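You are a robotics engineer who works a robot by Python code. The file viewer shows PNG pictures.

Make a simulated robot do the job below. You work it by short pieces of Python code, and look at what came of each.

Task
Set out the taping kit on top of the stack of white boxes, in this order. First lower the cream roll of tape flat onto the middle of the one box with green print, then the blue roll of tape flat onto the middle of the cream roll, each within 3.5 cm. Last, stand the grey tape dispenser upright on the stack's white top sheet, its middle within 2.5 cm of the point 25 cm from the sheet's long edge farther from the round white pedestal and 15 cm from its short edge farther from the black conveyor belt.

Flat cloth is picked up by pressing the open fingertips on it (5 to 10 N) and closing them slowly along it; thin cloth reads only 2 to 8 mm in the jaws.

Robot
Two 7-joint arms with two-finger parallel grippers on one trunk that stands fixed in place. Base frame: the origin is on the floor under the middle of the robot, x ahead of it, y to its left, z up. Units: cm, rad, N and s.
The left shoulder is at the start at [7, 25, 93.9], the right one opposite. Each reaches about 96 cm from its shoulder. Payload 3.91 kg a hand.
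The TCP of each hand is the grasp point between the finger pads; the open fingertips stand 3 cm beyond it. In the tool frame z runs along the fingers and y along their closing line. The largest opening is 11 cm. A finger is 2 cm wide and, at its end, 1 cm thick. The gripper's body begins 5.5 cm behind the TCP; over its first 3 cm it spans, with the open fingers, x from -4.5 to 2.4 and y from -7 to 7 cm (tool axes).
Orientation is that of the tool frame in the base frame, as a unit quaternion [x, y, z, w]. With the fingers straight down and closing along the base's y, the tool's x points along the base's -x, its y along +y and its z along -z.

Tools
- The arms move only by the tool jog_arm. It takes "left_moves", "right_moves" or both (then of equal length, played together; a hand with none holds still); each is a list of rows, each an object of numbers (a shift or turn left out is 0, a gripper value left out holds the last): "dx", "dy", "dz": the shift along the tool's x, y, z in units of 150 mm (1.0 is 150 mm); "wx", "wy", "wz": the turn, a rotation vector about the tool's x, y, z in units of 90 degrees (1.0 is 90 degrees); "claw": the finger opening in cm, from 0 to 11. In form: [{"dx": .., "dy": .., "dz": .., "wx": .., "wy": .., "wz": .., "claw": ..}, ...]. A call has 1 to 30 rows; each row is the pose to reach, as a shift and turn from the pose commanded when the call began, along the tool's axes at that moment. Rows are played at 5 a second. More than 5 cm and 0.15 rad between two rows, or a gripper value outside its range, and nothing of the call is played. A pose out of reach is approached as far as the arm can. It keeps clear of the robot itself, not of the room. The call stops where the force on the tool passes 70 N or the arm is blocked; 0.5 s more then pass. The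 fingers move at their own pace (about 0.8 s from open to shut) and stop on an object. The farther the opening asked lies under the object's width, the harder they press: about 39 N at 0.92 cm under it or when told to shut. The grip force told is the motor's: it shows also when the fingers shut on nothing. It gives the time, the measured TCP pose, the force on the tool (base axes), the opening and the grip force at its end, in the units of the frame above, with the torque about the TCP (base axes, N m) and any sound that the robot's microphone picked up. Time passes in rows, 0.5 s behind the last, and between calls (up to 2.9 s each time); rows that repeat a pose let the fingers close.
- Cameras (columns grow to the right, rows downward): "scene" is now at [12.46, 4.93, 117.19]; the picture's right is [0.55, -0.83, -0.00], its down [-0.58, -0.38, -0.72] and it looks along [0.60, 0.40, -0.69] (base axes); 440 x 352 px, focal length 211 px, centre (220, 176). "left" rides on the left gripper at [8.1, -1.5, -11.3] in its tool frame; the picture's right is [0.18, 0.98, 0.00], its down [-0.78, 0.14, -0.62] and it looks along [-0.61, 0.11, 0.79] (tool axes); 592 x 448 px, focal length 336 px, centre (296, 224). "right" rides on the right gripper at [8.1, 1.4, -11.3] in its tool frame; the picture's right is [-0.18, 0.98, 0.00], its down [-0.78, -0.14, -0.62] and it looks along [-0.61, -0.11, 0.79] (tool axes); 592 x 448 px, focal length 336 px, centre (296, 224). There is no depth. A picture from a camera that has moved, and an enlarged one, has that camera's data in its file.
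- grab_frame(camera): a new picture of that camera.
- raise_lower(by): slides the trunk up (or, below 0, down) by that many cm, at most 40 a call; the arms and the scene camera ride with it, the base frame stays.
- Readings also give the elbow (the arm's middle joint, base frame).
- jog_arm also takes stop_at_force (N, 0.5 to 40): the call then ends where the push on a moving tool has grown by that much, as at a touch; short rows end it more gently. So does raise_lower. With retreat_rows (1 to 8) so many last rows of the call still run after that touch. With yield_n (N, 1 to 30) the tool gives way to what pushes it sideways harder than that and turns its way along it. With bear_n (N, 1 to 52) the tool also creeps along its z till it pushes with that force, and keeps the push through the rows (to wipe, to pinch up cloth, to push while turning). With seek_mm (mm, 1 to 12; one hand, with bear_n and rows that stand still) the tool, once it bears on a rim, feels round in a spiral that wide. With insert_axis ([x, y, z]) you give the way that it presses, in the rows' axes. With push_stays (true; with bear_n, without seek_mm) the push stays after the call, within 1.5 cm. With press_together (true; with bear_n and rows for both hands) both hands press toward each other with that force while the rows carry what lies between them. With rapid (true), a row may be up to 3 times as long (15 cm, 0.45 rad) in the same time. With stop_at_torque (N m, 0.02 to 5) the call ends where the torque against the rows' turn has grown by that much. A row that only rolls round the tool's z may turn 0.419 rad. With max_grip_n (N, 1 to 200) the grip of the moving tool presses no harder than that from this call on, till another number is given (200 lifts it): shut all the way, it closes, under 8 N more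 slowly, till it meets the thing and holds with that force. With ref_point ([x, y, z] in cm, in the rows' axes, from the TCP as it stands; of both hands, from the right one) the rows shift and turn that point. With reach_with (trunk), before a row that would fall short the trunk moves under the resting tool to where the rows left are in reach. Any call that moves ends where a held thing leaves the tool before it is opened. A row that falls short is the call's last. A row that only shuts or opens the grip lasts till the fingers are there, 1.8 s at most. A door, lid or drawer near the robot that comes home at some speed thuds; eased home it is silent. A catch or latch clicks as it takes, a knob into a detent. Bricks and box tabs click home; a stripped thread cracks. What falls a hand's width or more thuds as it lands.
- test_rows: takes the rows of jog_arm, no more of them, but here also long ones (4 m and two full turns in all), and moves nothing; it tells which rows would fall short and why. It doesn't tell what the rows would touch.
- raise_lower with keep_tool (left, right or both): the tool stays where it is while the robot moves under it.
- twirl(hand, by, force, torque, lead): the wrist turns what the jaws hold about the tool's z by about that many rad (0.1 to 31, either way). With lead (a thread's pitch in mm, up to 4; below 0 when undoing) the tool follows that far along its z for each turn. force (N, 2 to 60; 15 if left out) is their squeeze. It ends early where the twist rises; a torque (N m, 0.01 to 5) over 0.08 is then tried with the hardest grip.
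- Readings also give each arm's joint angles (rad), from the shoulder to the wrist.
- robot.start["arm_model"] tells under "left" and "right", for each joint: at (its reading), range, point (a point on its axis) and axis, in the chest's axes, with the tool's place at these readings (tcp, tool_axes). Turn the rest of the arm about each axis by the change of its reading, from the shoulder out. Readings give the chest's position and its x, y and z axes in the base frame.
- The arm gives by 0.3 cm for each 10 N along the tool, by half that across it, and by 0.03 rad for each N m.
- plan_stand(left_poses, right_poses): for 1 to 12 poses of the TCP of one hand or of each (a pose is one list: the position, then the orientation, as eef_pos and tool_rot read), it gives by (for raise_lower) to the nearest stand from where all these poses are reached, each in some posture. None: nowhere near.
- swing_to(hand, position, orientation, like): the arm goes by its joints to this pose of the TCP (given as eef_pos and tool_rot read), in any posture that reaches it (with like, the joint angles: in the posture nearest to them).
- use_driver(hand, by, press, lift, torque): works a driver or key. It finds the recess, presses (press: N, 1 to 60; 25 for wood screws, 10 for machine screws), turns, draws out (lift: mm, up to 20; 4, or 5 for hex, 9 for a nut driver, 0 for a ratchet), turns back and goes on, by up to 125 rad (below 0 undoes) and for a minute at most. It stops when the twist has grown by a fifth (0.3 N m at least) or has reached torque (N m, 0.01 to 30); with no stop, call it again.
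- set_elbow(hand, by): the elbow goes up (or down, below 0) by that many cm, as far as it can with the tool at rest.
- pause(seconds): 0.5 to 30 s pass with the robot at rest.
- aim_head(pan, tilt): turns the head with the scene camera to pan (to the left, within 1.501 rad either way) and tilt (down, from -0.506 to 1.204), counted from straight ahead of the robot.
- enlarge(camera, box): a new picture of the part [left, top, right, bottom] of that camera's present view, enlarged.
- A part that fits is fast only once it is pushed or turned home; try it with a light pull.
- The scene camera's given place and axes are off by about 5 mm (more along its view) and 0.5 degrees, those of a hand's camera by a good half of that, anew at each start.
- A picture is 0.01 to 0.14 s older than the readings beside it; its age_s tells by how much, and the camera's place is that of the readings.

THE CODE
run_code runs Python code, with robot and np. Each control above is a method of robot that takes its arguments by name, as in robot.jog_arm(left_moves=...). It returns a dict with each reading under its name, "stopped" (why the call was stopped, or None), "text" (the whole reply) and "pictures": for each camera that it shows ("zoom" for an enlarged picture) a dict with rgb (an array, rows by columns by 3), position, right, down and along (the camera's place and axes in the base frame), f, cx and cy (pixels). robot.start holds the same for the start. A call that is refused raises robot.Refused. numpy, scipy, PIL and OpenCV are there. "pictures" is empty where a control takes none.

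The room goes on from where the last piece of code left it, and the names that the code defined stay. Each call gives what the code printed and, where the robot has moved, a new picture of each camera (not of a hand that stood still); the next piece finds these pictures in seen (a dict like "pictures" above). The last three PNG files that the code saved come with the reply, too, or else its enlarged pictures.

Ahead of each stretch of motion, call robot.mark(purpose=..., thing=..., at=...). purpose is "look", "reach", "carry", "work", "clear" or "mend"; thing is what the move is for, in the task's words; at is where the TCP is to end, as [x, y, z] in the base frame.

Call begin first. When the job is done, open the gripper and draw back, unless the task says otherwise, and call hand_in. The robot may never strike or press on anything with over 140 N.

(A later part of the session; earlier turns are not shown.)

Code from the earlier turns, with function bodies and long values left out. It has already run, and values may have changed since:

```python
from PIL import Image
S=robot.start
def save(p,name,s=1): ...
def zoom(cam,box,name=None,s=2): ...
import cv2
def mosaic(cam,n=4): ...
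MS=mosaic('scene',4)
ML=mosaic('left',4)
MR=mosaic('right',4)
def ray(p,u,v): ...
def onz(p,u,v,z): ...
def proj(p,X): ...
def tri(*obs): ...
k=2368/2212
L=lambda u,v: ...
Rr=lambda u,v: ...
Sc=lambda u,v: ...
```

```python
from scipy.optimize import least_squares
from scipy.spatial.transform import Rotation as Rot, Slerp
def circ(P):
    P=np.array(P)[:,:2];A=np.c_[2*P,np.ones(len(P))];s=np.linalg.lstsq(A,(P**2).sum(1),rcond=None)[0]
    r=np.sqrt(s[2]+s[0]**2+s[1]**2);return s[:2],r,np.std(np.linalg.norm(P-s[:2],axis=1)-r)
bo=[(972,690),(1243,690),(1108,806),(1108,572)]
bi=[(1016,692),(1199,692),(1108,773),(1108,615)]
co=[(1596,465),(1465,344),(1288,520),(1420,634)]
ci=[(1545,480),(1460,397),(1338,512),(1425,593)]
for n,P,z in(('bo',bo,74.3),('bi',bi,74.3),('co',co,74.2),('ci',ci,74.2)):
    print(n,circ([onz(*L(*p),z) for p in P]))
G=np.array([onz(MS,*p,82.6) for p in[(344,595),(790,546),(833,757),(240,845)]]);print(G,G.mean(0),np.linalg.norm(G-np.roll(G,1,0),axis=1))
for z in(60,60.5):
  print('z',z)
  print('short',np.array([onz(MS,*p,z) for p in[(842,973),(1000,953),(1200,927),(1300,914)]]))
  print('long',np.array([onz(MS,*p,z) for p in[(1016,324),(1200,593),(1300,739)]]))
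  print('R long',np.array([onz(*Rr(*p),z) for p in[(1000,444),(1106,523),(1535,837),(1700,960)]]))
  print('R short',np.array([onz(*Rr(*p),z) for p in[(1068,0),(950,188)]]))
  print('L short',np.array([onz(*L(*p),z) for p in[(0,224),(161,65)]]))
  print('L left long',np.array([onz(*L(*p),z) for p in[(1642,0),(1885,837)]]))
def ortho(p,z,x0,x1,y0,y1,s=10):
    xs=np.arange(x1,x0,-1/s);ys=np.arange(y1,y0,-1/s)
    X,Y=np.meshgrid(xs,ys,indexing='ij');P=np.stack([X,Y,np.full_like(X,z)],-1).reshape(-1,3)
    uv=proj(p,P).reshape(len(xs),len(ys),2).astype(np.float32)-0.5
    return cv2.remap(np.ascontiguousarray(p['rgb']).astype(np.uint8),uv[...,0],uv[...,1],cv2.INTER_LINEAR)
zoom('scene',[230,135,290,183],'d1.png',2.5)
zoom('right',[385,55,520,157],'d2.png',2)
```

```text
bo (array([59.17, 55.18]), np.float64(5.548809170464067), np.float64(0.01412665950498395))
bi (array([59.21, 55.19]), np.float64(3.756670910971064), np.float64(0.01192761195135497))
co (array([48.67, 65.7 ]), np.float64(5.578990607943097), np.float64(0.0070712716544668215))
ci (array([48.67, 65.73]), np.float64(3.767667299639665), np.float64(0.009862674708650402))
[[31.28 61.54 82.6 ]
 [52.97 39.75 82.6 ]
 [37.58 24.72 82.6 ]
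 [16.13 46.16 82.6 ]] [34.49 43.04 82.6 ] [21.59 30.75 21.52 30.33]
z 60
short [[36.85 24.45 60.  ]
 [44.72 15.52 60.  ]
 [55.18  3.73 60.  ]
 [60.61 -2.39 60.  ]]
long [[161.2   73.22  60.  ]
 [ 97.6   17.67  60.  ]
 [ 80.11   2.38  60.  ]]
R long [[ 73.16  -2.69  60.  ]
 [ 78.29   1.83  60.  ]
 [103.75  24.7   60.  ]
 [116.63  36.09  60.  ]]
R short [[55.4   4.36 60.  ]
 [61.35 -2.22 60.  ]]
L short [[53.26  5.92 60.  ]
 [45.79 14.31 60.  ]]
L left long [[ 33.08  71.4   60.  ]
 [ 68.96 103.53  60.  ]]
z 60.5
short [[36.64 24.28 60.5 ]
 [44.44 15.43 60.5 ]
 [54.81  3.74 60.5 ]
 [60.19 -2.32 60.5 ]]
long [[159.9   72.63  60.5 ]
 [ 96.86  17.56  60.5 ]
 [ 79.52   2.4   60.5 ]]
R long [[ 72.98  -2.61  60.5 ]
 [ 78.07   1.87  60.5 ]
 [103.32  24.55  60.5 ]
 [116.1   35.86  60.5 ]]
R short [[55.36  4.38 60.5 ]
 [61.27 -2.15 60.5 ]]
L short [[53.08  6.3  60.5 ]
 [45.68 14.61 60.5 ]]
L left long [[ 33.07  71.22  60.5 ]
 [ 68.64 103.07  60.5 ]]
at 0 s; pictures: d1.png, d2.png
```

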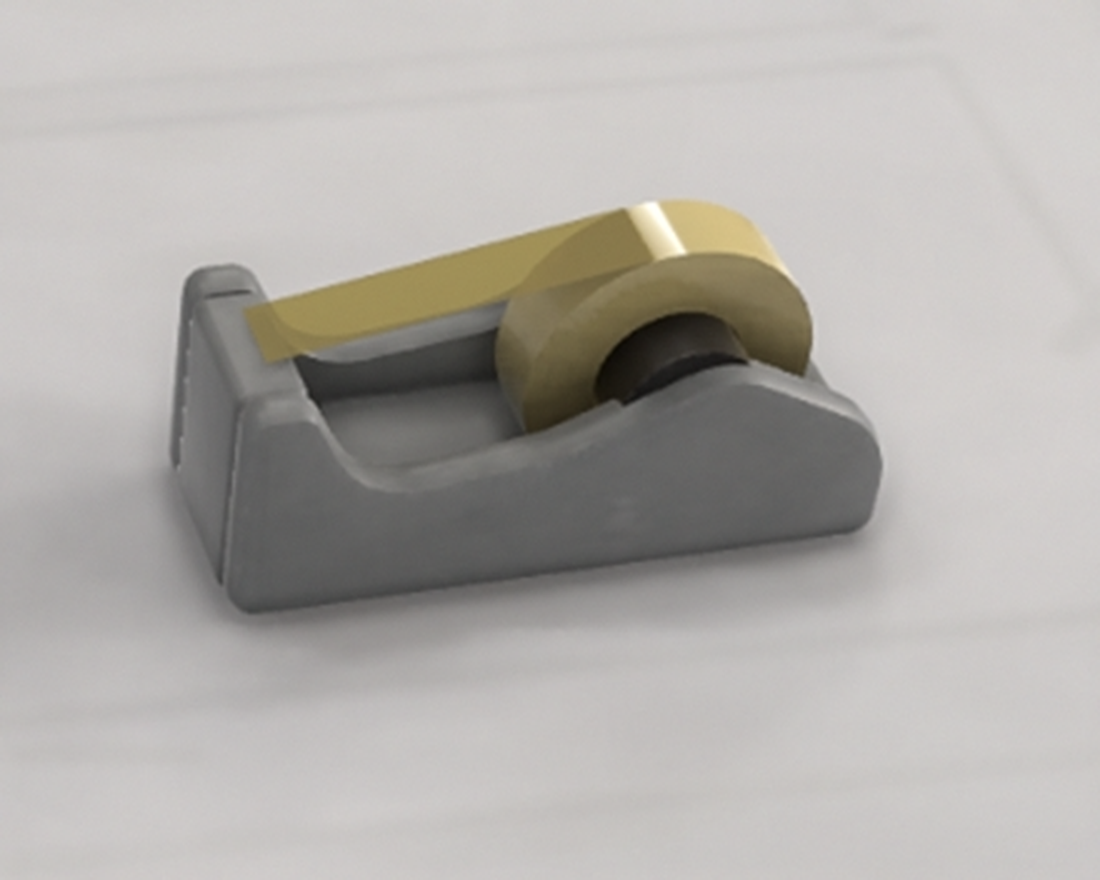

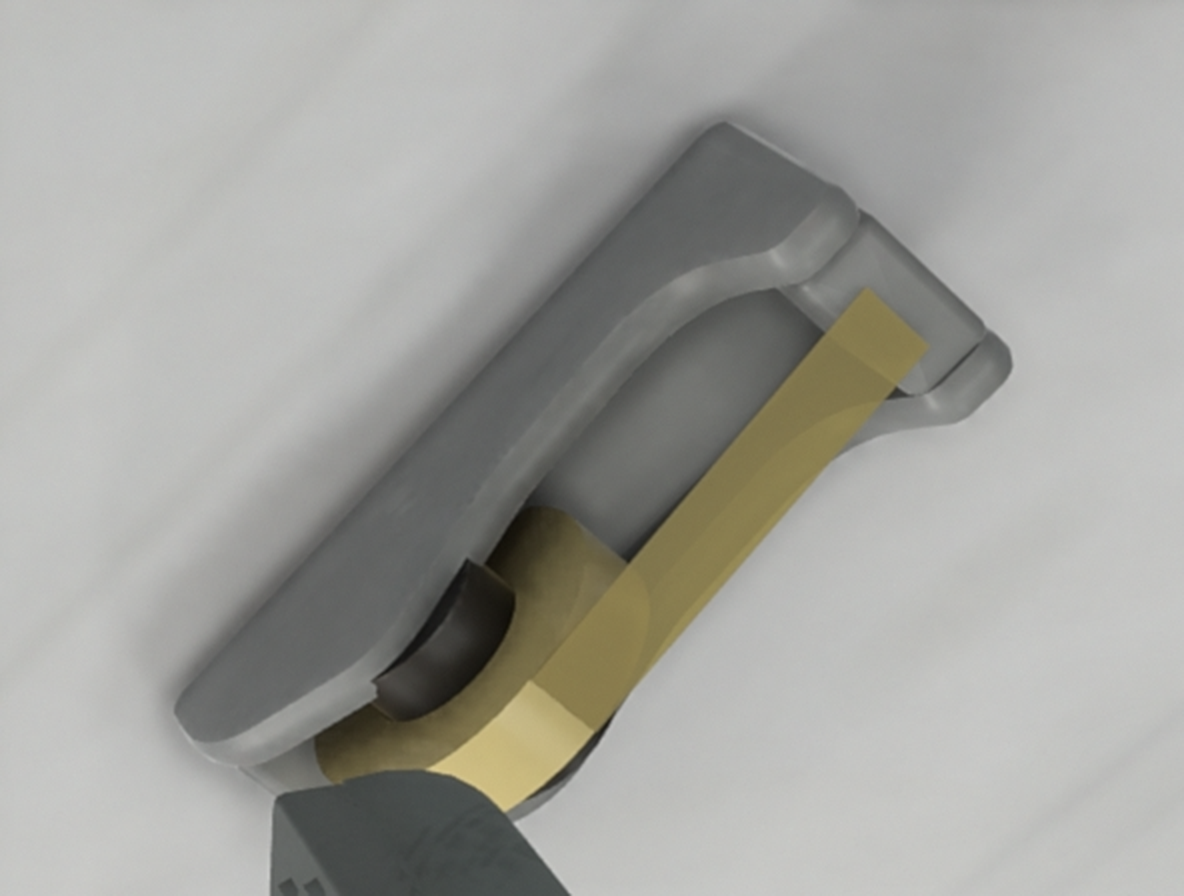

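```python
def draw(p,curves,box,name,s=2):
    im=np.ascontiguousarray(p['rgb'][box[1]:box[3],box[0]:box[2]]).astype(np.uint8)
    im=cv2.resize(im,None,fx=s,fy=s,interpolation=cv2.INTER_CUBIC)
    for C,col in curves:
        uv=(np.atleast_2d(proj(p,C))-[box[0],box[1]])*s
        for q in uv: cv2.circle(im,(int(q[0]),int(q[1])),1 if len(uv)>1 else 3,col,-1)
    Image.fromarray(im).save(name)
def ring(c,r,z,n=72):
    t=np.linspace(0,2*np.pi,n,endpoint=False);return np.c_[c[0]+r*np.cos(t),c[1]+r*np.sin(t),np.full(n,z)]
from scipy.optimize import brentq
print('blue h',[74.3-brentq(lambda z:np.linalg.norm(onz(*L(*p),z)[:2]-[59.19,55.18])-r,68,74.3) for p,r in(((1108,741),3.757),((1108,545),5.549))])
print('cream h',[74.2-brentq(lambda z:np.linalg.norm(onz(*L(*p),z)[:2]-[48.67,65.72])-r,68,74.2) for p,r in(((1440,563),3.768),((1420,327),5.579))])
state=dict(S)
CMD={h:(np.array(S[h+'_eef_pos']),Rot.from_quat(S[h+'_tool_rot'])) for h in('left','right')}
DOWN=Rot.from_quat([0,1,0,0])
def yawR(deg): return Rot.from_euler('z',deg,degrees=True)*DOWN
def torows(h,poses):
    p0,R0=CMD[h];rows=[]
    for p,R,c in poses:
        d=R0.inv().apply(np.array(p)-p0)/15;w=(R0.inv()*R).as_rotvec()/(np.pi/2)
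        r=dict(dx=d[0],dy=d[1],dz=d[2],wx=w[0],wy=w[1],wz=w[2])
        if c is not None:r['claw']=c
        rows.append({a:float(b) for a,b in r.items()})
    return rows
for yaw in(0,25):
    R=yawR(yaw);y=R.apply([0,1,0])*4.68
    P=[(np.array([48.7,65.8,84])+y,R,5),(np.array([48.7,65.8,75])+y,R,5),(np.array([48.7,65.8,90])+y,R,5),(np.array([34.5,43,90])+y,R,5),(np.array([34.5,43,86])+y,R,5),(np.array([34.5,43,93])+y,R,5),(np.array([59.2,55.2,90])+y,R,5),(np.array([59.2,55.2,75])+y,R,5),(np.array([59.2,55.2,93])+y,R,5),(np.array([34.5,43,93])+y,R,5),([65,32,92],yawR(-40),9),([78,29,75],yawR(-45),9),([78,29,64],yawR(-45),9),([61,20,64],yawR(-45),9)]
    print(robot.test_rows(left_moves=torows('left',P))['text'])
print(onz(MS,50,760,0))
```

```text
blue h [2.421829544692784, 2.456890166731583]
cream h [2.285677615912604, 2.360730684905107]
left hand would fall short: row 12, 13, 14 (row 12: joint 1, 2 at its end (1 is at the shoulder); short by 9.1 cm and 0.035 rad; another posture of the arm reaches the last pose; with reach_with the robot looks for a place from which the rows are in reach)
left hand would fall short: row 12, 13, 14 (row 12: joint 1, 2 at its end (1 is at the shoulder); short by 8.8 cm and 0.035 rad; another posture of the arm reaches the last pose; with reach_with the robot looks for a place from which the rows are in reach)
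[ 15.6  194.29   0.  ]
at 0 s; pictures: scene
```

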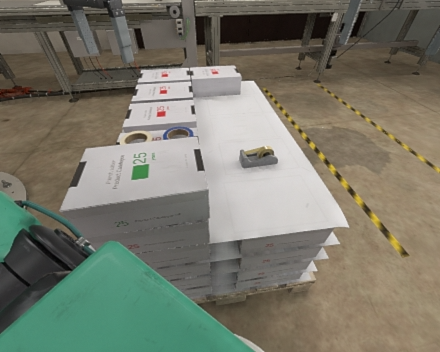

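```python
AM=S['arm_model']
def fk(h,q,st=None,dz=0):
    st=st or state;m=AM[h];R=np.eye(3);t=np.zeros(3);pts=[]
    for i in range(7):
        p=np.array(m['point'][i]);a=np.array(m['axis'][i]);a=a/np.linalg.norm(a)
        pts.append(R@p+t)
        Ri=Rot.from_rotvec(a*(q[i]-m['at'][i])).as_matrix()
        t=t+R@(p-Ri@p);R=R@Ri
    pts.append(R@np.array(m['tcp'])+t)
    C=np.array(st['chest axes']).T;c=np.array(st['chest position'])+[0,0,dz]
    return np.array(pts)@C.T+c,Rot.from_matrix(C@R@np.array(m['tool_axes']).T)
def ik(h,p,R,q0,w=0.02,dz=0):
    lo,hi=np.array(AM[h]['range']).T;q0=np.clip(q0,lo+1e-3,hi-1e-3)
    def f(q):
        P,Rq=fk(h,q,dz=dz);return np.r_[P[-1]-p,20*(Rq*R.inv()).as_rotvec(),w*(q-q0)]
    r=least_squares(f,q0,bounds=(lo,hi));return r.x,np.linalg.norm(r.fun[:6])
q=np.array(S['left_joint angles']);P,R=fk('left',q);print(P,R.as_quat())
W=[([48.7,70.5,84],0),([48.7,70.5,75],0),([48.7,70.5,90],0),([34.5,47.7,86],0),([59.2,60,90],0),([59.2,60,75],0),([34.5,47.7,89],0),([34.5,47.7,97],0)]
pp=P[-1]
for p,y in W:
    for s in np.linspace(0,1,6)[1:]:
        q,e=ik('left',pp+(np.array(p)-pp)*s,yawR(y),q)
    pp=np.array(p);print(p,q,round(e,2),fk('left',q)[0][3])
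qa=q
for q0 in([2,0.3,-1.3,0.8,1.5,-1.5,0.3],[1.9,0.1,-1.6,0.8,1.5,-1.5,0.3],[2,0.3,-2.3,0.8,2.3,-1.5,0.3],[2,0.3,-2.55,0.8,2.6,-1.5,0.3]):
    for p in([78,29,80],[78,29,64],[61,20,64]):
        q,e=ik('left',np.array(p),yawR(-45),np.array(q0));print(p,q,round(e,2),fk('left',q)[0][[3,5]].ravel())
print(robot.plan_stand(left_poses=[[78,29,64,*yawR(-45).as_quat()],[61,20,64,*yawR(-45).as_quat()]])['text'])
print(robot.plan_stand(right_poses=[[78,29,64,*yawR(-45).as_quat()],[61,20,64,*yawR(-45).as_quat()]])['text'])
```

```text
[[  7.03  17.51  93.87]
 [  7.03  25.07  93.87]
 [  6.26  35.59  99.6 ]
 [  6.3   59.86 113.71]
 [ 17.24  58.39 118.43]
 [ 40.21  51.7  126.2 ]
 [ 40.22  51.69 120.7 ]
 [ 40.24  51.67 107.2 ]] [-0.  1. -0.  0.]
[48.7, 70.5, 84] [-0.3   1.86  0.19  1.36  1.87 -1.51 -0.15] 0.0 [ 12.4   63.27 104.67]
[48.7, 70.5, 75] [-0.45  1.82  0.18  1.39  1.84 -1.34 -0.13] 0.0 [ 13.15  63.81 102.02]
[48.7, 70.5, 90] [-0.26  1.93  0.22  1.31  1.92 -1.6  -0.17] 0.0 [ 12.58  62.44 107.2 ]
[34.5, 47.7, 86] [ 0.51  2.03 -0.42  2.24  1.96 -1.43  0.43] 0.0 [  0.34  61.31 109.58]
[59.2, 60, 90] [-0.59  2.23  0.32  1.26  2.21 -1.41 -0.06] 0.0 [ 22.63  56.22 113.64]
[59.2, 60, 75] [-0.81  2.18  0.3   1.34  2.15 -1.14 -0.02] 0.0 [ 25.21  57.61 108.54]
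[34.5, 47.7, 89] [ 0.36  2.27 -0.37  2.21  2.15 -1.27  0.29] 0.0 [ -0.15  56.26 117.97]
[34.5, 47.7, 97] [ 0.4   2.33 -0.25  2.1   2.29 -1.44  0.22] 0.0 [ -1.75  54.42 119.68]
[78, 29, 80] [ 1.61  0.48 -1.5   0.89  1.54 -1.67 -0.38] 0.0 [43.4  41.79 95.53 78.   29.01 99.  ]
[78, 29, 64] [ 1.41  0.46 -1.54  0.84  1.49 -1.44 -0.4 ] 0.0 [43.3  41.01 87.93 78.   29.01 83.  ]
[61, 20, 64] [ 1.45  0.69 -1.68  1.65  1.46 -1.39  0.19] 0.0 [38.91 48.98 89.71 61.   20.   83.  ]
[78, 29, 80] [ 1.66  0.48 -1.62  0.89  1.64 -1.62 -0.38] 0.0 [43.28 41.81 97.15 78.   29.01 99.  ]
[78, 29, 64] [ 1.46  0.46 -1.67  0.84  1.59 -1.39 -0.4 ] 0.0 [43.54 40.97 89.48 78.   29.01 83.  ]
[61, 20, 64] [ 1.54  0.68 -1.81  1.65  1.53 -1.32  0.19] 0.0 [39.41 48.61 92.37 61.01 20.   83.  ]
[78, 29, 80] [ 1.91  0.4  -2.25  0.89  2.16 -1.38 -0.46] 0.0 [ 42.86  39.09 105.03  78.    29.01  99.  ]
[78, 29, 64] [ 1.68  0.37 -2.28  0.84  2.13 -1.16 -0.47] 0.0 [44.8  38.14 96.66 78.   29.01 83.  ]
[61, 20, 64] [ 1.9   0.5  -2.36  1.65  1.87 -0.95  0.14] 0.0 [ 41.26  43.19 104.11  61.    20.    83.  ]
[78, 29, 80] [ 1.97  0.33 -2.47  0.89  2.37 -1.3  -0.52] 0.0 [ 42.81  37.04 107.35  78.    29.01  99.  ]
[78, 29, 64] [ 1.74  0.31 -2.49  0.84  2.34 -1.09 -0.53] 0.0 [45.22 36.17 98.71 78.   29.01 83.  ]
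[61, 20, 64] [ 2.    0.39 -2.56  1.65  2.06 -0.8   0.06] 0.0 [ 41.69  39.28 108.07  61.    20.01  83.  ]
by: 0.0
by: None
at 0 s; pictures: scene
```

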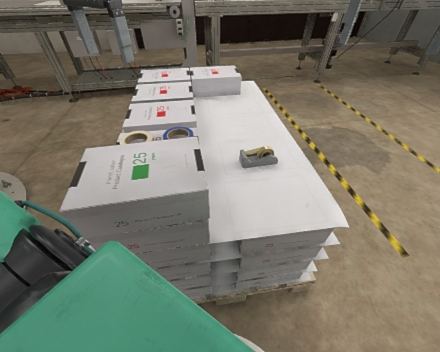

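```python
from math import comb
def bez(C,n=200):
    C=np.array(C,float);m=len(C)-1;t=np.linspace(0,1,n)[:,None]
    return sum(comb(m,i)*t**i*(1-t)**(m-i)*C[i] for i in range(m+1))
def rounded(W,r=5):
    W=[np.array(w,float) for w in W];out=[W[0][None]]
    for i in range(1,len(W)-1):
        a,b,c=W[i-1:i+2];la=np.linalg.norm(b-a);lc=np.linalg.norm(c-b)
        ra=min(r,la*(0.9 if i==1 else .5));rc=min(r,lc*(0.9 if i==len(W)-2 else .5))
        out.append(bez([b+(a-b)/la*ra,b,b+(c-b)/lc*rc],30))
    out.append(W[-1][None]);return np.vstack(out)
def path(h,W,R1=None,claw=None,step=3.0,r=5,rs=(0,1),cs=(0,1),n=None):
    p0,R0=CMD[h];R1=R0 if R1 is None else R1
    P=rounded([p0]+list(W),r);s=np.r_[0,np.cumsum(np.linalg.norm(np.diff(P,axis=0),axis=1))]
    ang=(R0.inv()*R1).magnitude()
    n=n or int(min(30,max(3,np.ceil(s[-1]*1.35/step),np.ceil(ang*1.4/(rs[1]-rs[0])/0.12))))
    t=np.arange(1,n+1)/n;u=0.3*t+0.7*(3*t**2-2*t**3)
    sl=Slerp([0,1],Rot.concatenate([R0,R1]));out=[]
    for x in u:
        p=np.array([np.interp(x*s[-1],s,P[:,i]) for i in range(3)])
        c=None if claw is None else claw[0]+(claw[1]-claw[0])*float(np.clip((x-cs[0])/(cs[1]-cs[0]),0,1))
        out.append((p,sl(float(np.clip((x-rs[0])/(rs[1]-rs[0]),0,1))),c))
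    return out
def show(r,h='left'):
    global state
    state={**state,**r}
    print('t',r['t'],'stopped',r['stopped'])
    for a in('eef_pos','tool_rot','contact_force','torque','grip_width','finger_force','joint angles','elbow'):print(' ',a,r[h+'_'+a])
    print(' chest',r['chest position'],[l for l in r['text'].split('\n') if not l.startswith(('left_','right_','chest','head','trunk travel','t:'))])
def go(h,poses,**kw):
    r=robot.jog_arm(**{h+'_moves':torows(h,poses)},**kw);show(r,h)
    if r['stopped'] or np.linalg.norm(np.array(r[h+'_eef_pos'])-poses[-1][0])>0.6: CMD[h]=(np.array(r[h+'_eef_pos']),Rot.from_quat(r[h+'_tool_rot']))
    else: CMD[h]=(np.array(poses[-1][0]),poses[-1][1])
    return r
T=[48.75,70.55,81.5]
P=path('left',[[48.75,70.55,86],T],yawR(0),claw=(11,5.5),step=3.5)
print(robot.test_rows(left_moves=torows('left',P))['text'])
robot.mark(purpose='reach',thing='cream roll of tape',at=[48.75,70.55,74.9])
r=go('left',P)
ML2=mosaic('left',3);save(ML2,'ML2.png')
```

```text
every row is in reach
t 3.9 stopped None
  eef_pos [48.67, 70.64, 81.56]
  tool_rot [0.002, 1.0, -0.001, 0.001]
  contact_force [1.0, 0.3, 0.6]
  torque [0.03, 0.0, -0.01]
  grip_width 5.39
  finger_force 0.1
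  joint angles [-0.274, 1.855, 0.119, 1.389, 1.871, -1.457, -0.143]
  elbow [12.16, 63.13, 104.28]
 chest [0.36, 0.3, 93.82] ["left joints allow a turn about the tool's z of: [2.793, -3.665]"]
left 1007.2 888.2 672.1 448 592
left 1006.5 296.0 224.0 448 592
at 4 s; pictures: scene, left, ML2.png
```

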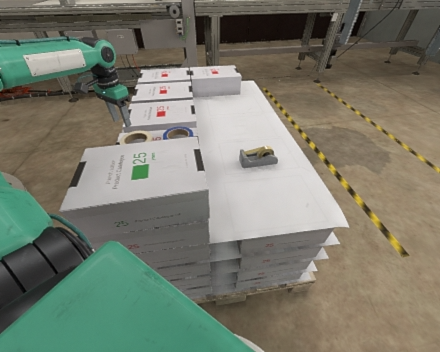

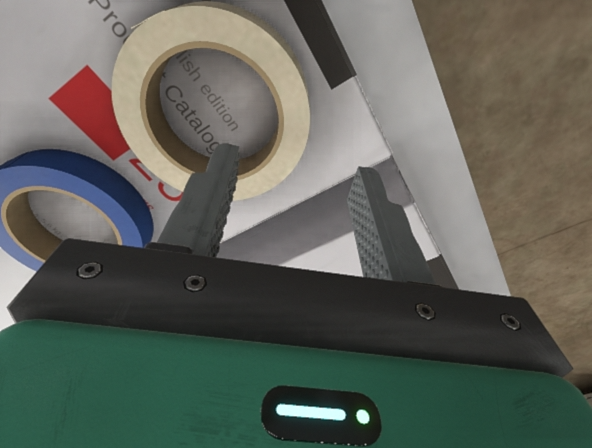

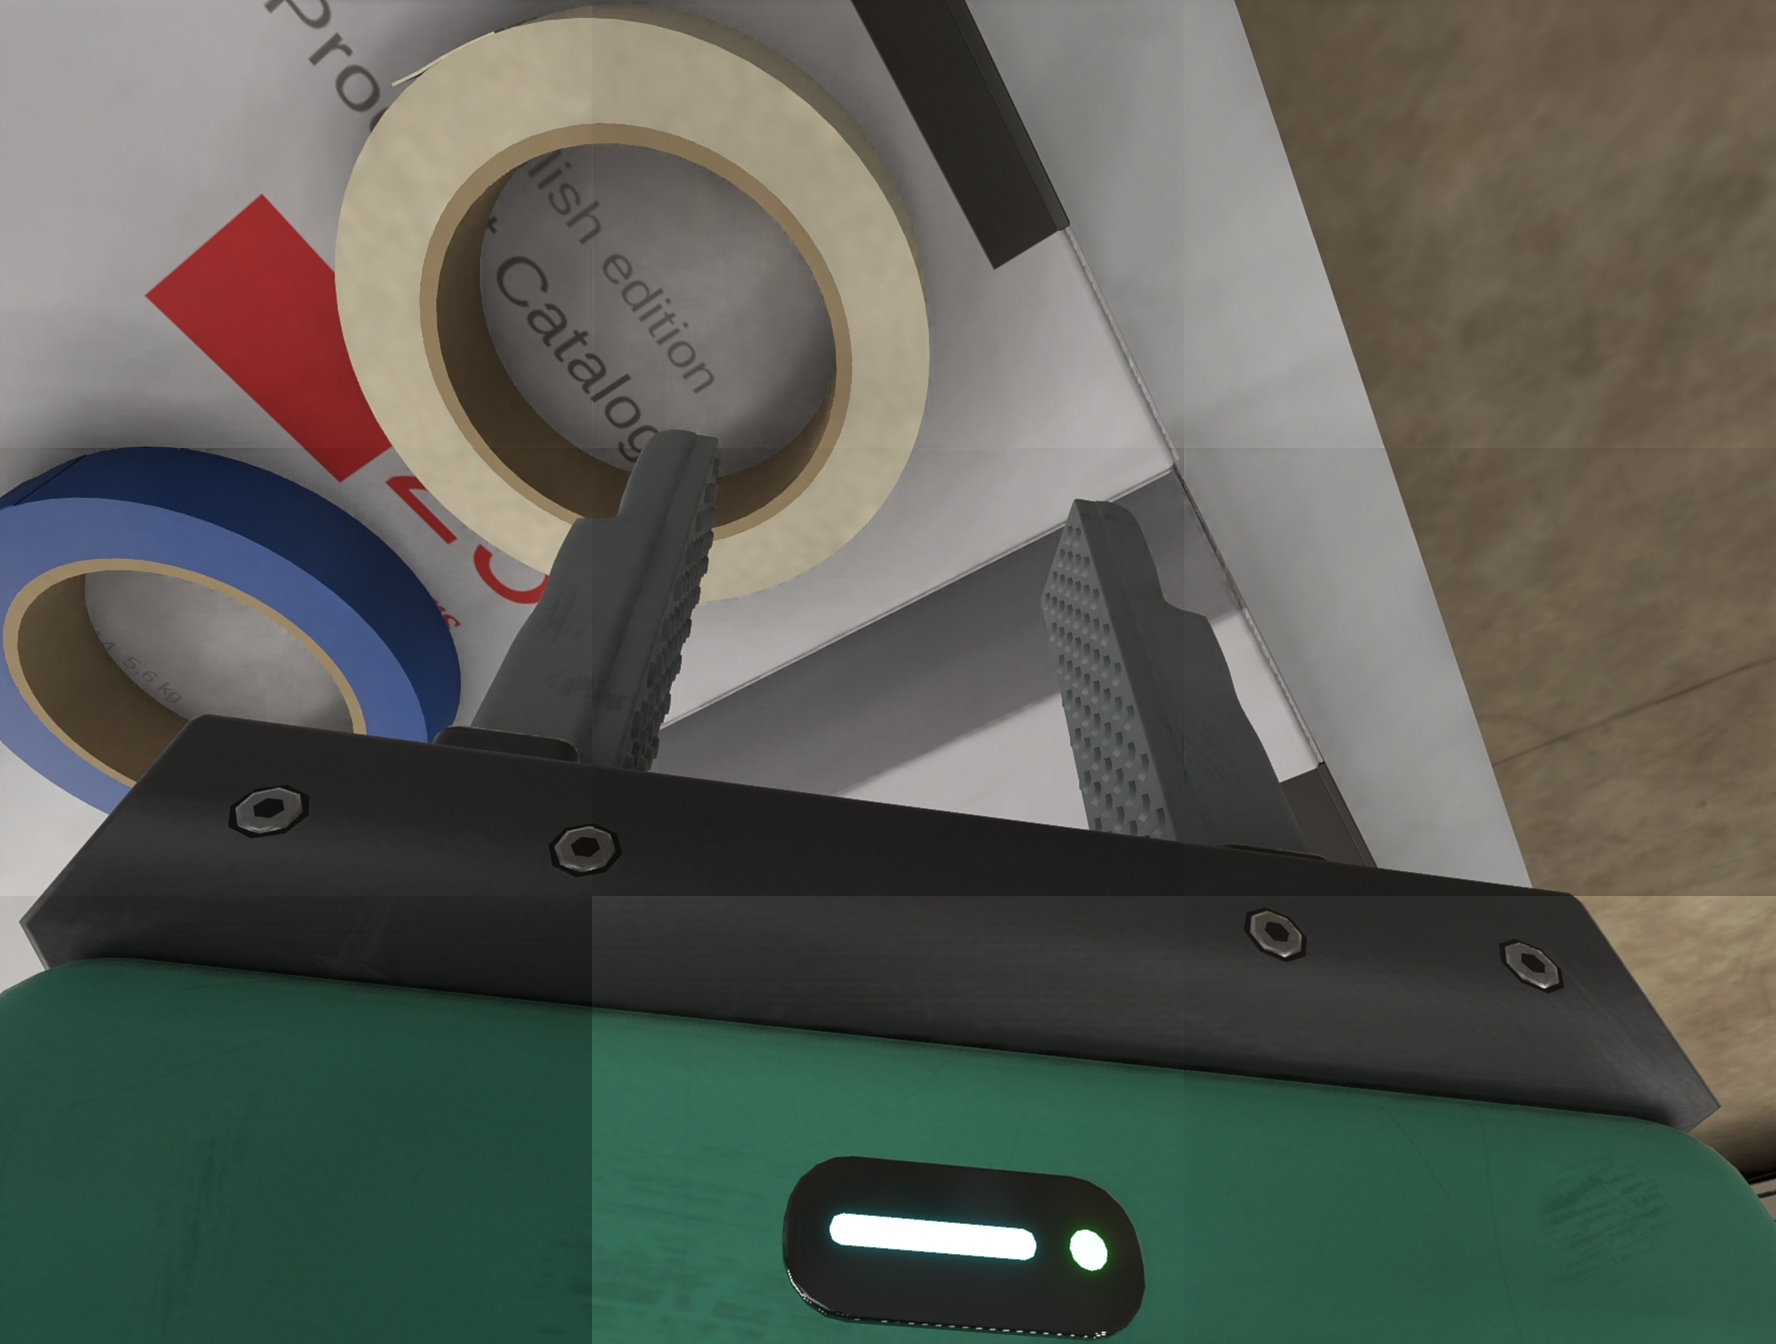

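```python
L2=lambda u,v:(ML2,u,v)
print(tri(L(1234,410),L2(262,194)),tri(L(1147,461),L2(145,296)),tri(L(1211,566),L2(340,483)),tri(L(1615,448),L2(994,269)),sep='\n')
co2=[(335,270),(929,360),(600,17),(700,601),(450,511)];ci2=[(437,305),(836,360),(610,143)]
bi2=[(18,640),(120,570),(351,725)];
for z in(73.5,73.8,74.1):
    print(z,circ([onz(*L(*p),z) for p in co]),circ([onz(*L2(*p),z) for p in co2]),circ([onz(*L2(*p),z) for p in ci2]))
    print('  b',circ([onz(*L(*p),z) for p in bi]),circ([onz(*L2(*p),z) for p in bi2]))
p=np.array(r['left_eef_pos']);R=Rot.from_quat(r['left_tool_rot'])
for y in(-2.7,2.7):
    for x in(1,-1):print(proj(ML2,p+R.apply([x,y,3])))
for uv in((718,437),(1076,499),(1042,600)): print(R.inv().apply(onz(ML2,*uv,p[2]-3)-p))
```

```text
(array([47.54, 57.87, 71.45]), array([0.17, 0.17]))
(array([50.07, 55.05, 71.42]), array([0.17, 0.17]))
(array([53.85, 58.45, 71.47]), array([0.18, 0.18]))
(array([46.23, 72.31, 71.87]), array([0.13, 0.13]))
73.5 (array([48.93, 65.95]), np.float64(5.667546014417683), np.float64(0.0071835140616795575)) (array([48.59, 65.66]), np.float64(5.67371626354299), np.float64(0.00807120943017611)) (array([48.58, 65.66]), np.float64(3.8376865276096432), np.float64(2.0093023058742934e-12))
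  b (array([59.69, 55.28]), np.float64(3.8249740184440544), np.float64(0.012144477623202551)) (array([59.27, 54.91]), np.float64(3.7955535448777913), np.float64(5.549394553567826e-12))
73.8 (array([48.82, 65.84]), np.float64(5.629593697357204), np.float64(0.007135410172875557)) (array([48.46, 65.71]), np.float64(5.585569454684136), np.float64(0.00794581518734337)) (array([48.45, 65.71]), np.float64(3.7780642615147992), np.float64(1.8454301650417554e-12))
  b (array([59.51, 55.24]), np.float64(3.7993603531411115), np.float64(0.012063152996257197)) (array([58.97, 55.13]), np.float64(3.736585856454447), np.float64(5.5258627284764975e-12))
74.1 (array([48.71, 65.74]), np.float64(5.591641380296888), np.float64(0.007087306284067444)) (array([48.34, 65.76]), np.float64(5.497422645825045), np.float64(0.007820420944515889)) (array([48.32, 65.77]), np.float64(3.71844199542069), np.float64(2.0578155759921584e-12))
  b (array([59.33, 55.21]), np.float64(3.7737466878395263), np.float64(0.011981828369317717)) (array([58.68, 55.35]), np.float64(3.677618168031012), np.float64(5.773773498829501e-12))
[728.08 452.2 ]
[717.8  562.01]
[1067.27  508.31]
[1033.62  610.29]
[ 1.22 -2.87  3.  ]
[1.19 2.78 2.99]
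[-0.77  2.78  3.  ]
at 4 s; pictures: none, as the robot has not moved
```

```python
T=[48.68,70.4,74.9]
robot.mark(purpose='reach',thing='cream roll of tape',at=T)
P=path('left',[T],step=1.8)
P+=[(P[-1][0],P[-1][1],0.0)]
r=go('left',P)
```

```text
t 6.0 stopped None
  eef_pos [48.52, 70.3, 75.15]
  tool_rot [0.002, 1.0, 0.0, 0.002]
  contact_force [-0.6, 0.2, 0.1]
  torque [-0.08, 0.08, 0.02]
  grip_width 1.54
  finger_force 38.4
  joint angles [-0.375, 1.822, 0.103, 1.421, 1.85, -1.326, -0.126]
  elbow [12.66, 63.94, 102.52]
 chest [0.35, 0.3, 93.83] ["left joints allow a turn about the tool's z of: [2.793, -3.491]"]
at 6 s; pictures: scene, left
```

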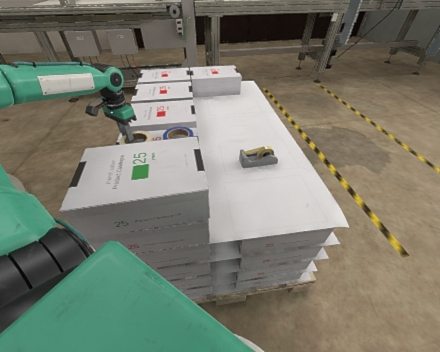

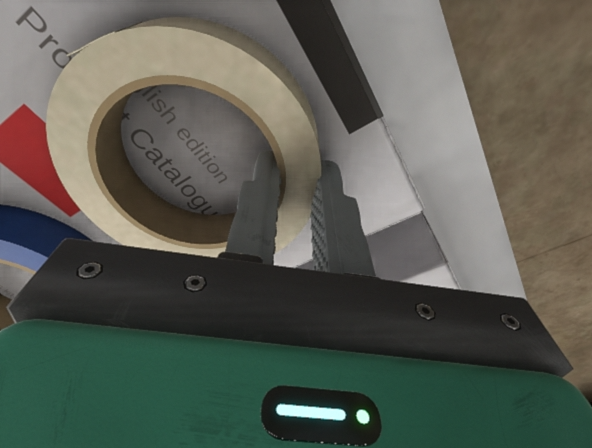

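```python
G0=seen['left']
GC=np.array([34.45,43.0])
robot.mark(purpose='carry',thing='cream roll of tape',at=[34.5,47.7,86.3])
P=path('left',[[48.4,69.8,90.5],[34.55,47.75,90.5],[34.55,47.75,87.6]],step=3.0,r=8)
print(robot.test_rows(left_moves=torows('left',P))['text'])
r=go('left',P)
ML3=mosaic('left',2);save(ML3,'ML3.png')
Z=zoom('scene',[50,90,220,226],'z.png',2)
```

```text
every row is in reach
t 10.2 stopped None
  eef_pos [34.41, 47.56, 87.43]
  tool_rot [0.0, 1.0, 0.0, 0.001]
  contact_force [0.5, -0.9, -1.0]
  torque [0.04, 0.01, 0.02]
  grip_width 1.54
  finger_force 39.4
  joint angles [0.576, 1.988, -0.401, 2.234, 1.969, -1.52, 0.454]
  elbow [0.09, 61.66, 107.64]
 chest [0.31, 0.26, 93.86] ["left joints allow a turn about the tool's z of: [3.491, -2.967]"]
left 671.3 592.0 448.0 448 592
left 671.3 0.0 0.0 448 592
at 10 s; pictures: scene, left, ML3.png, z.png
```

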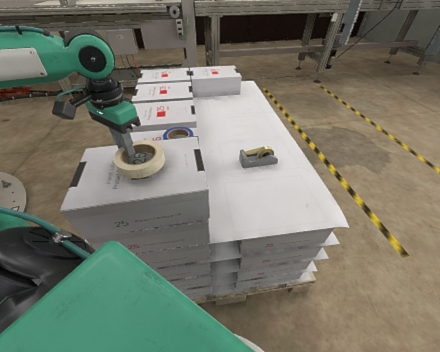

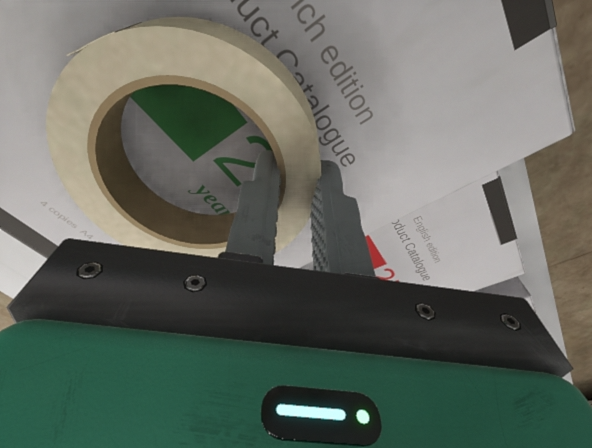

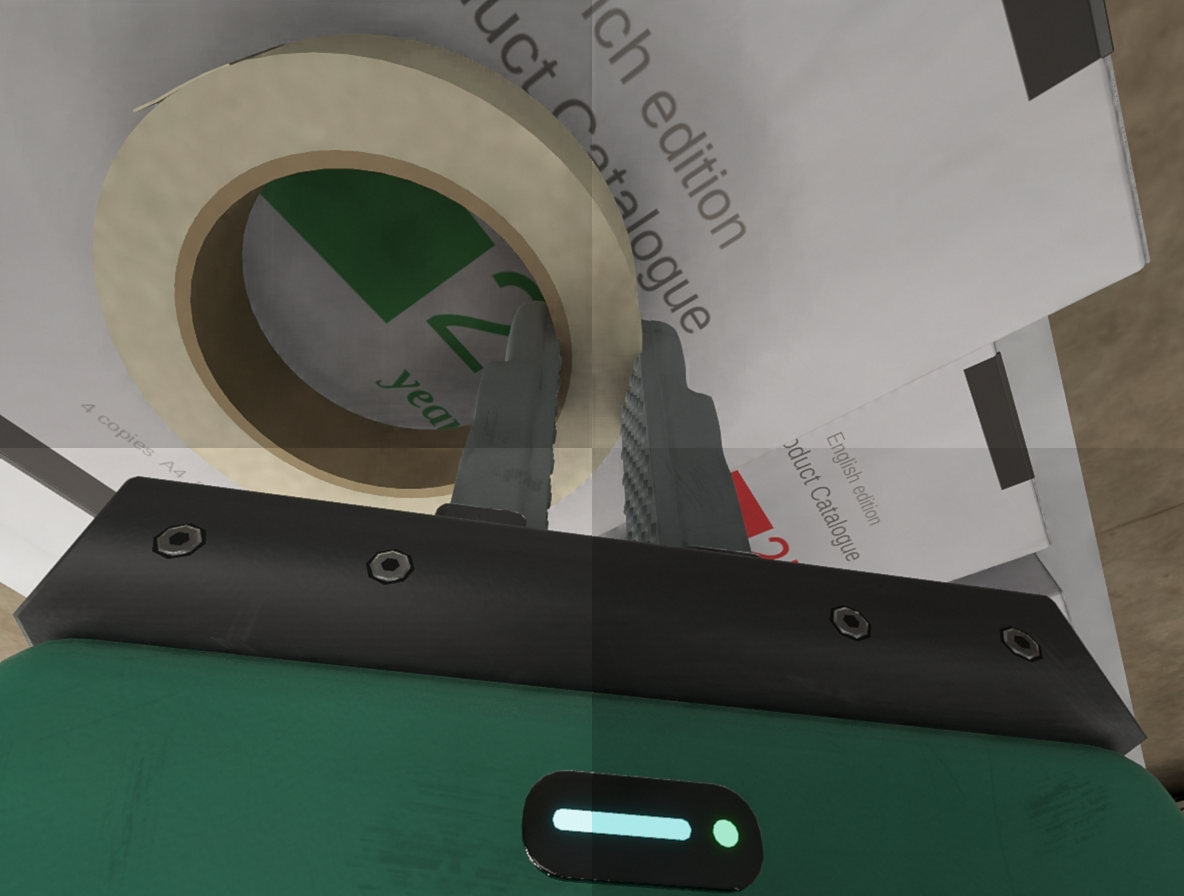

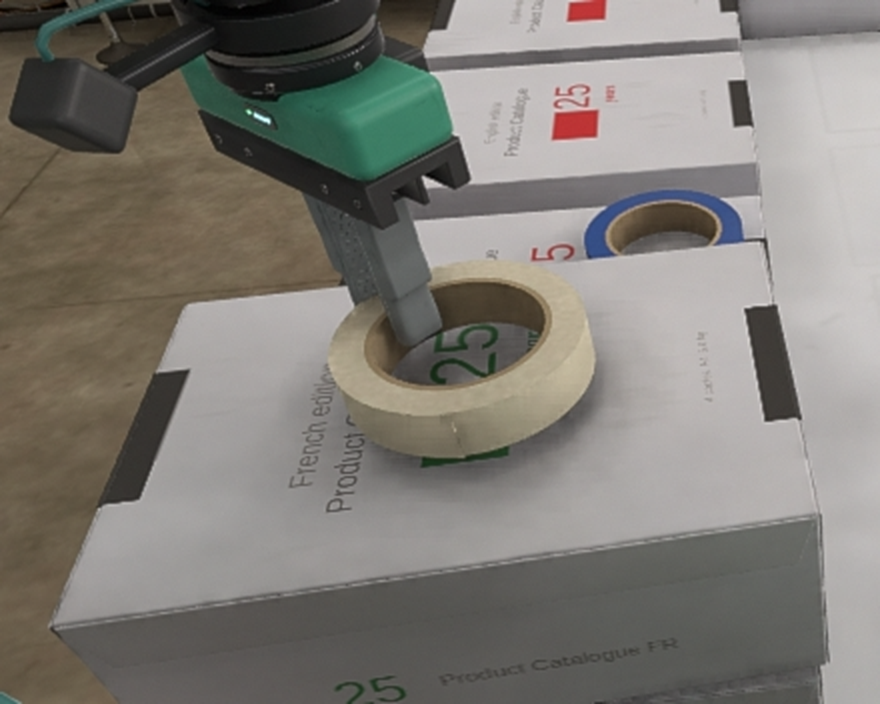

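```python
print(tri(Sc(596,656),(ML3,387,323)),tri(Sc(534,663),(ML3,495,245)),tri(Sc(344,595),(ML3,1148,265)),tri(Sc(347,646),(ML3,1029,100)),sep='\n')
def sync(h='left'):
    CMD[h]=(np.array(state[h+'_eef_pos']),CMD[h][1])
sync()
p=CMD['left'][0]
P=[(np.array([34.45,47.65,p[2]-d]),yawR(0),None) for d in(0.35,0.65,0.85,1.05,1.25,1.45,1.65,1.85,2.05)]
r=go('left',P,stop_at_force=3.5)
```

```text
(array([36.  , 42.04, 82.71]), array([0.22, 0.22]))
(array([33.32, 44.69, 82.79]), array([0.25, 0.25]))
(array([30.65, 60.21, 83.47]), array([0.19, 0.19]))
(array([27.87, 55.57, 83.14]), array([0.14, 0.14]))
t 12.3 stopped stopped in row 8 (left hand): the force on the tool changed by as much as was asked; the commanded pose now lies on the row's line, as far along as the tool got
  eef_pos [34.52, 47.86, 86.39]
  tool_rot [0.001, 1.0, -0.001, 0.0]
  contact_force [0.1, -0.1, 0.4]
  torque [-0.1, 0.01, 0.01]
  grip_width 1.54
  finger_force 39.3
  joint angles [0.579, 1.986, -0.443, 2.239, 1.948, -1.492, 0.447]
  elbow [0.25, 62.11, 107.64]
 chest [0.3, 0.25, 93.86] ["left joints allow a turn about the tool's z of: [3.491, -2.967]", "stopped in row 8 (left hand): the force on the tool changed by as much as was asked; the commanded pose now lies on the row's line, as far along as the tool got"]
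at 12 s; pictures: scene, left
```

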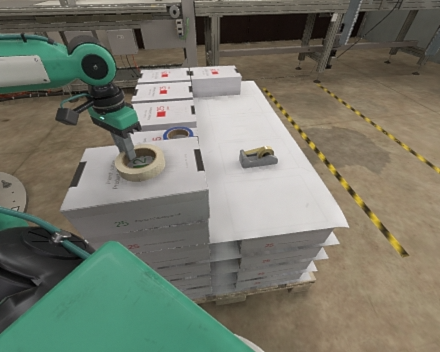

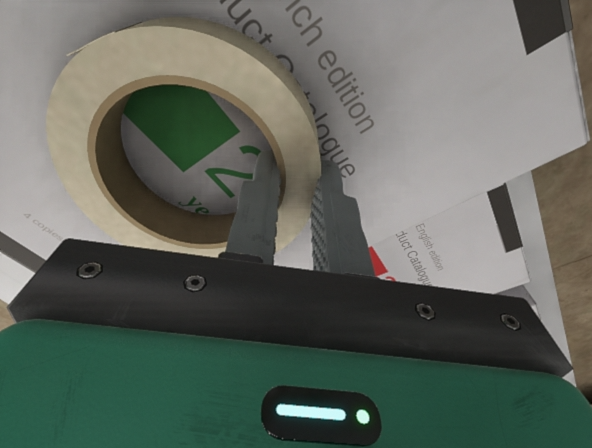

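```python
p,R=CMD['left']
robot.mark(purpose='clear',thing='cream roll of tape',at=[34.5,47.8,91.5])
P=[(p,R,5.0)]+path('left',[[34.6,47.85,91.2]],yawR(0),step=2.2)
r=go('left',P)
sync()
robot.mark(purpose='reach',thing='blue roll of tape',at=[59.25,59.85,74.8])
P=path('left',[[46,53.5,93],[59.25,59.85,90],[59.25,59.85,80.5]],yawR(0),step=3.5,r=8)
print(robot.test_rows(left_moves=torows('left',P))['text'])
r=go('left',P)
ML4=mosaic('left',2);save(ML4,'ML4.png')
Zc=zoom('scene',[100,130,180,194],'z.png',2)
```

```text
t 13.9 stopped None
  eef_pos [34.51, 47.84, 91.08]
  tool_rot [0.001, 1.0, -0.001, -0.001]
  contact_force [-0.2, -0.1, 0.2]
  torque [-0.01, 0.03, -0.01]
  grip_width 5.04
  finger_force 0.2
  joint angles [0.572, 1.998, -0.312, 2.19, 2.033, -1.595, 0.436]
  elbow [0.0, 61.59, 108.31]
 chest [0.31, 0.26, 93.86] ["left joints allow a turn about the tool's z of: [3.491, -2.967]"]
every row is in reach
t 17.1 stopped None
  eef_pos [59.23, 59.83, 80.55]
  tool_rot [0.0, 1.0, 0.0, 0.001]
  contact_force [0.4, -0.4, -0.2]
  torque [-0.02, -0.03, 0.03]
  grip_width 5.04
  finger_force 0.1
  joint angles [-0.716, 2.142, 0.37, 1.353, 2.093, -1.278, 0.009]
  elbow [23.29, 57.91, 109.5]
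 chest [0.36, 0.19, 93.9] ["left joints allow a turn about the tool's z of: [2.967, -3.316]"]
left 671.3 592.0 448.0 448 592
left 671.3 0.0 0.0 448 592
at 17 s; pictures: scene, left, ML4.png, z.png
```

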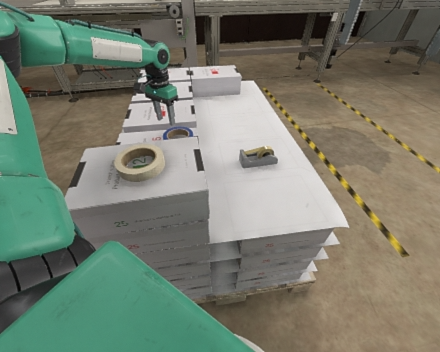

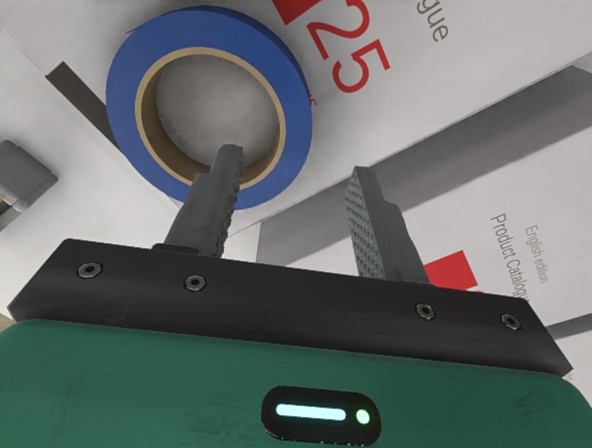

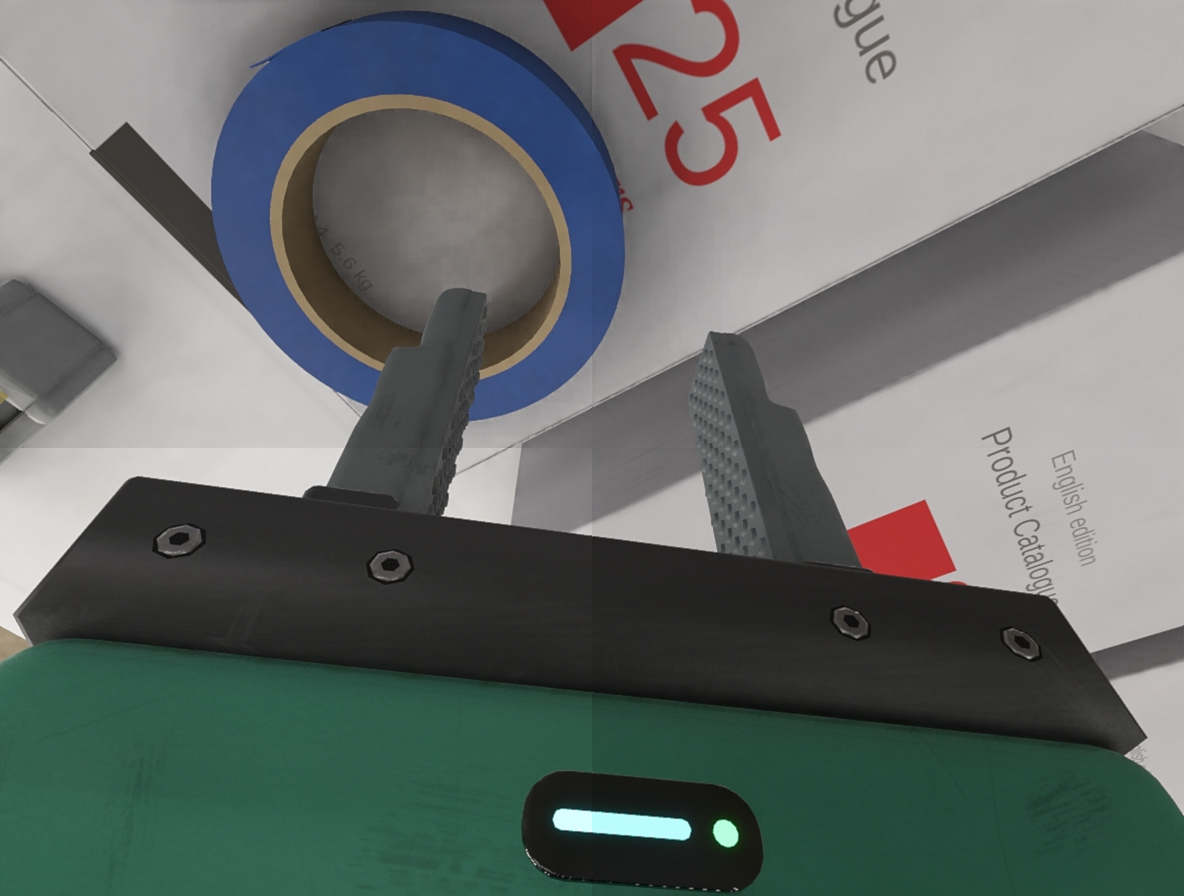

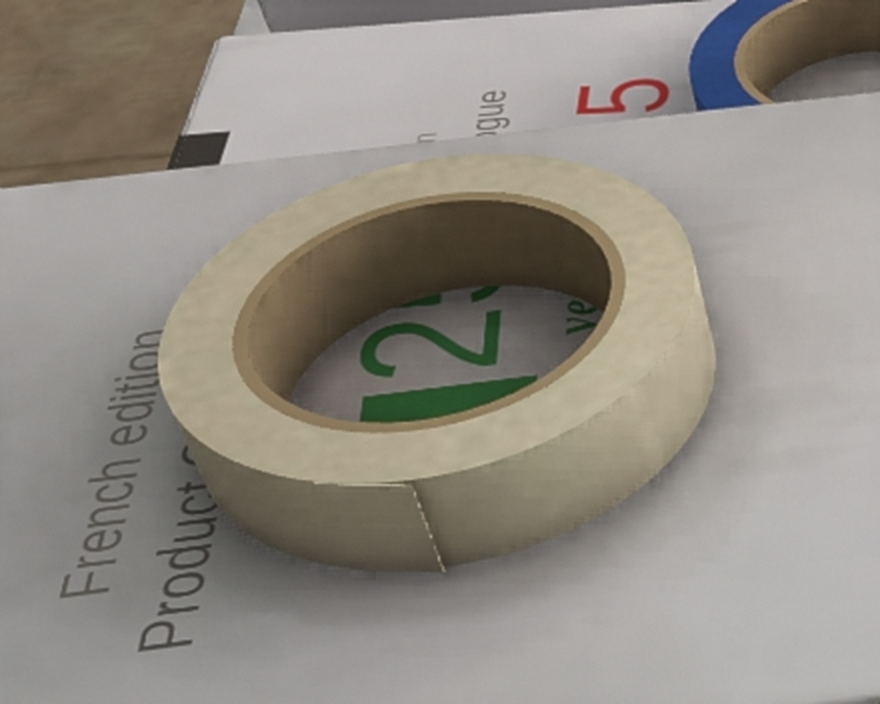

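```python
for z in(73.4,73.6,73.8):
    print(z,circ([onz(ML4,*p,z) for p in[(211,190),(625,240),(390,20),(480,420)]]),circ([onz(ML4,*p,z) for p in[(282,215),(560,260),(402,108)]]))
print('cream',circ([onz(Zc,u/2,v/2,85.0) for u,v in[(159,360),(697,265),(490,153),(380,484)]]))
c,rad,_=circ([onz(ML4,*p,73.6) for p in[(211,190),(625,240),(390,20),(480,420)]])
assert np.linalg.norm(c-[59.15,55.15])<0.6
sync()
T=[c[0]+0.1,c[1]+4.65,74.85]
P=path('left',[T],yawR(0),step=1.8)
P+=[(P[-1][0],P[-1][1],0.0)]
r=go('left',P)
```

```text
73.4 (array([59.47, 54.84]), np.float64(5.756979782194699), np.float64(0.01274810083170892)) (array([59.45, 54.82]), np.float64(3.890272640002073), np.float64(7.902535843824308e-13))
73.6 (array([59.38, 54.87]), np.float64(5.694505774791922), np.float64(0.012609760073906661)) (array([59.36, 54.86]), np.float64(3.8480558994697533), np.float64(9.969398885631928e-13))
73.8 (array([59.29, 54.91]), np.float64(5.632031767388702), np.float64(0.012471419316101046)) (array([59.27, 54.89]), np.float64(3.8058391589377703), np.float64(9.763525463991518e-13))
cream (array([35.12, 43.37]), np.float64(5.748842059139215), np.float64(0.035073422060273335))
t 19.2 stopped None
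  eef_pos [59.41, 59.66, 75.01]
  tool_rot [0.0, 1.0, 0.0, -0.001]
  contact_force [0.2, 0.2, 0.5]
  torque [0.03, -0.03, 0.02]
  grip_width 1.51
  finger_force 38.9
  joint angles [-0.817, 2.147, 0.361, 1.358, 2.098, -1.168, 0.014]
  elbow [24.45, 57.75, 107.67]
 chest [0.37, 0.19, 93.89] ["left joints allow a turn about the tool's z of: [2.967, -3.316]"]
at 19 s; pictures: scene, left
```

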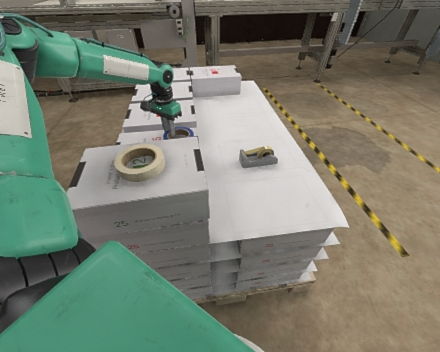

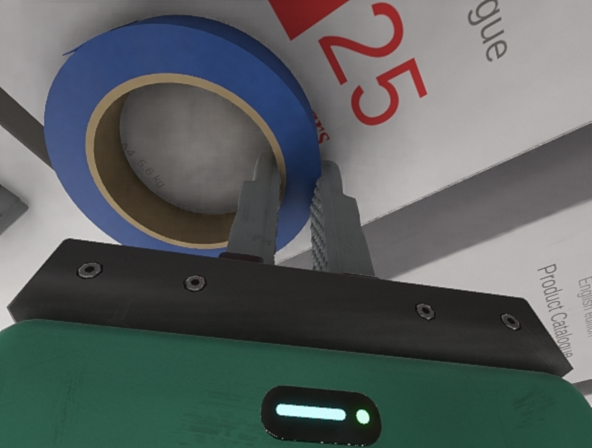

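```python
sync()
robot.mark(purpose='carry',thing='blue roll of tape',at=[34.52,47.86,88.6])
P=path('left',[[58.6,59.3,93],[34.52,47.86,93],[34.52,47.86,89.7]],yawR(0),step=3.0,r=9)
print(robot.test_rows(left_moves=torows('left',P))['text'])
r=go('left',P)
Zc=zoom('scene',[100,120,180,184],'z.png',2)
```

```text
every row is in reach
t 23.7 stopped None
  eef_pos [34.61, 47.54, 89.62]
  tool_rot [0.0, 1.0, 0.0, -0.001]
  contact_force [0.2, -0.3, -1.2]
  torque [0.03, -0.01, -0.01]
  grip_width 1.51
  finger_force 39.1
  joint angles [0.6, 1.948, -0.344, 2.208, 1.986, -1.609, 0.471]
  elbow [0.74, 62.76, 106.57]
 chest [0.2, 0.23, 93.9] ["left joints allow a turn about the tool's z of: [3.491, -2.967]"]
at 24 s; pictures: scene, left, z.png
```

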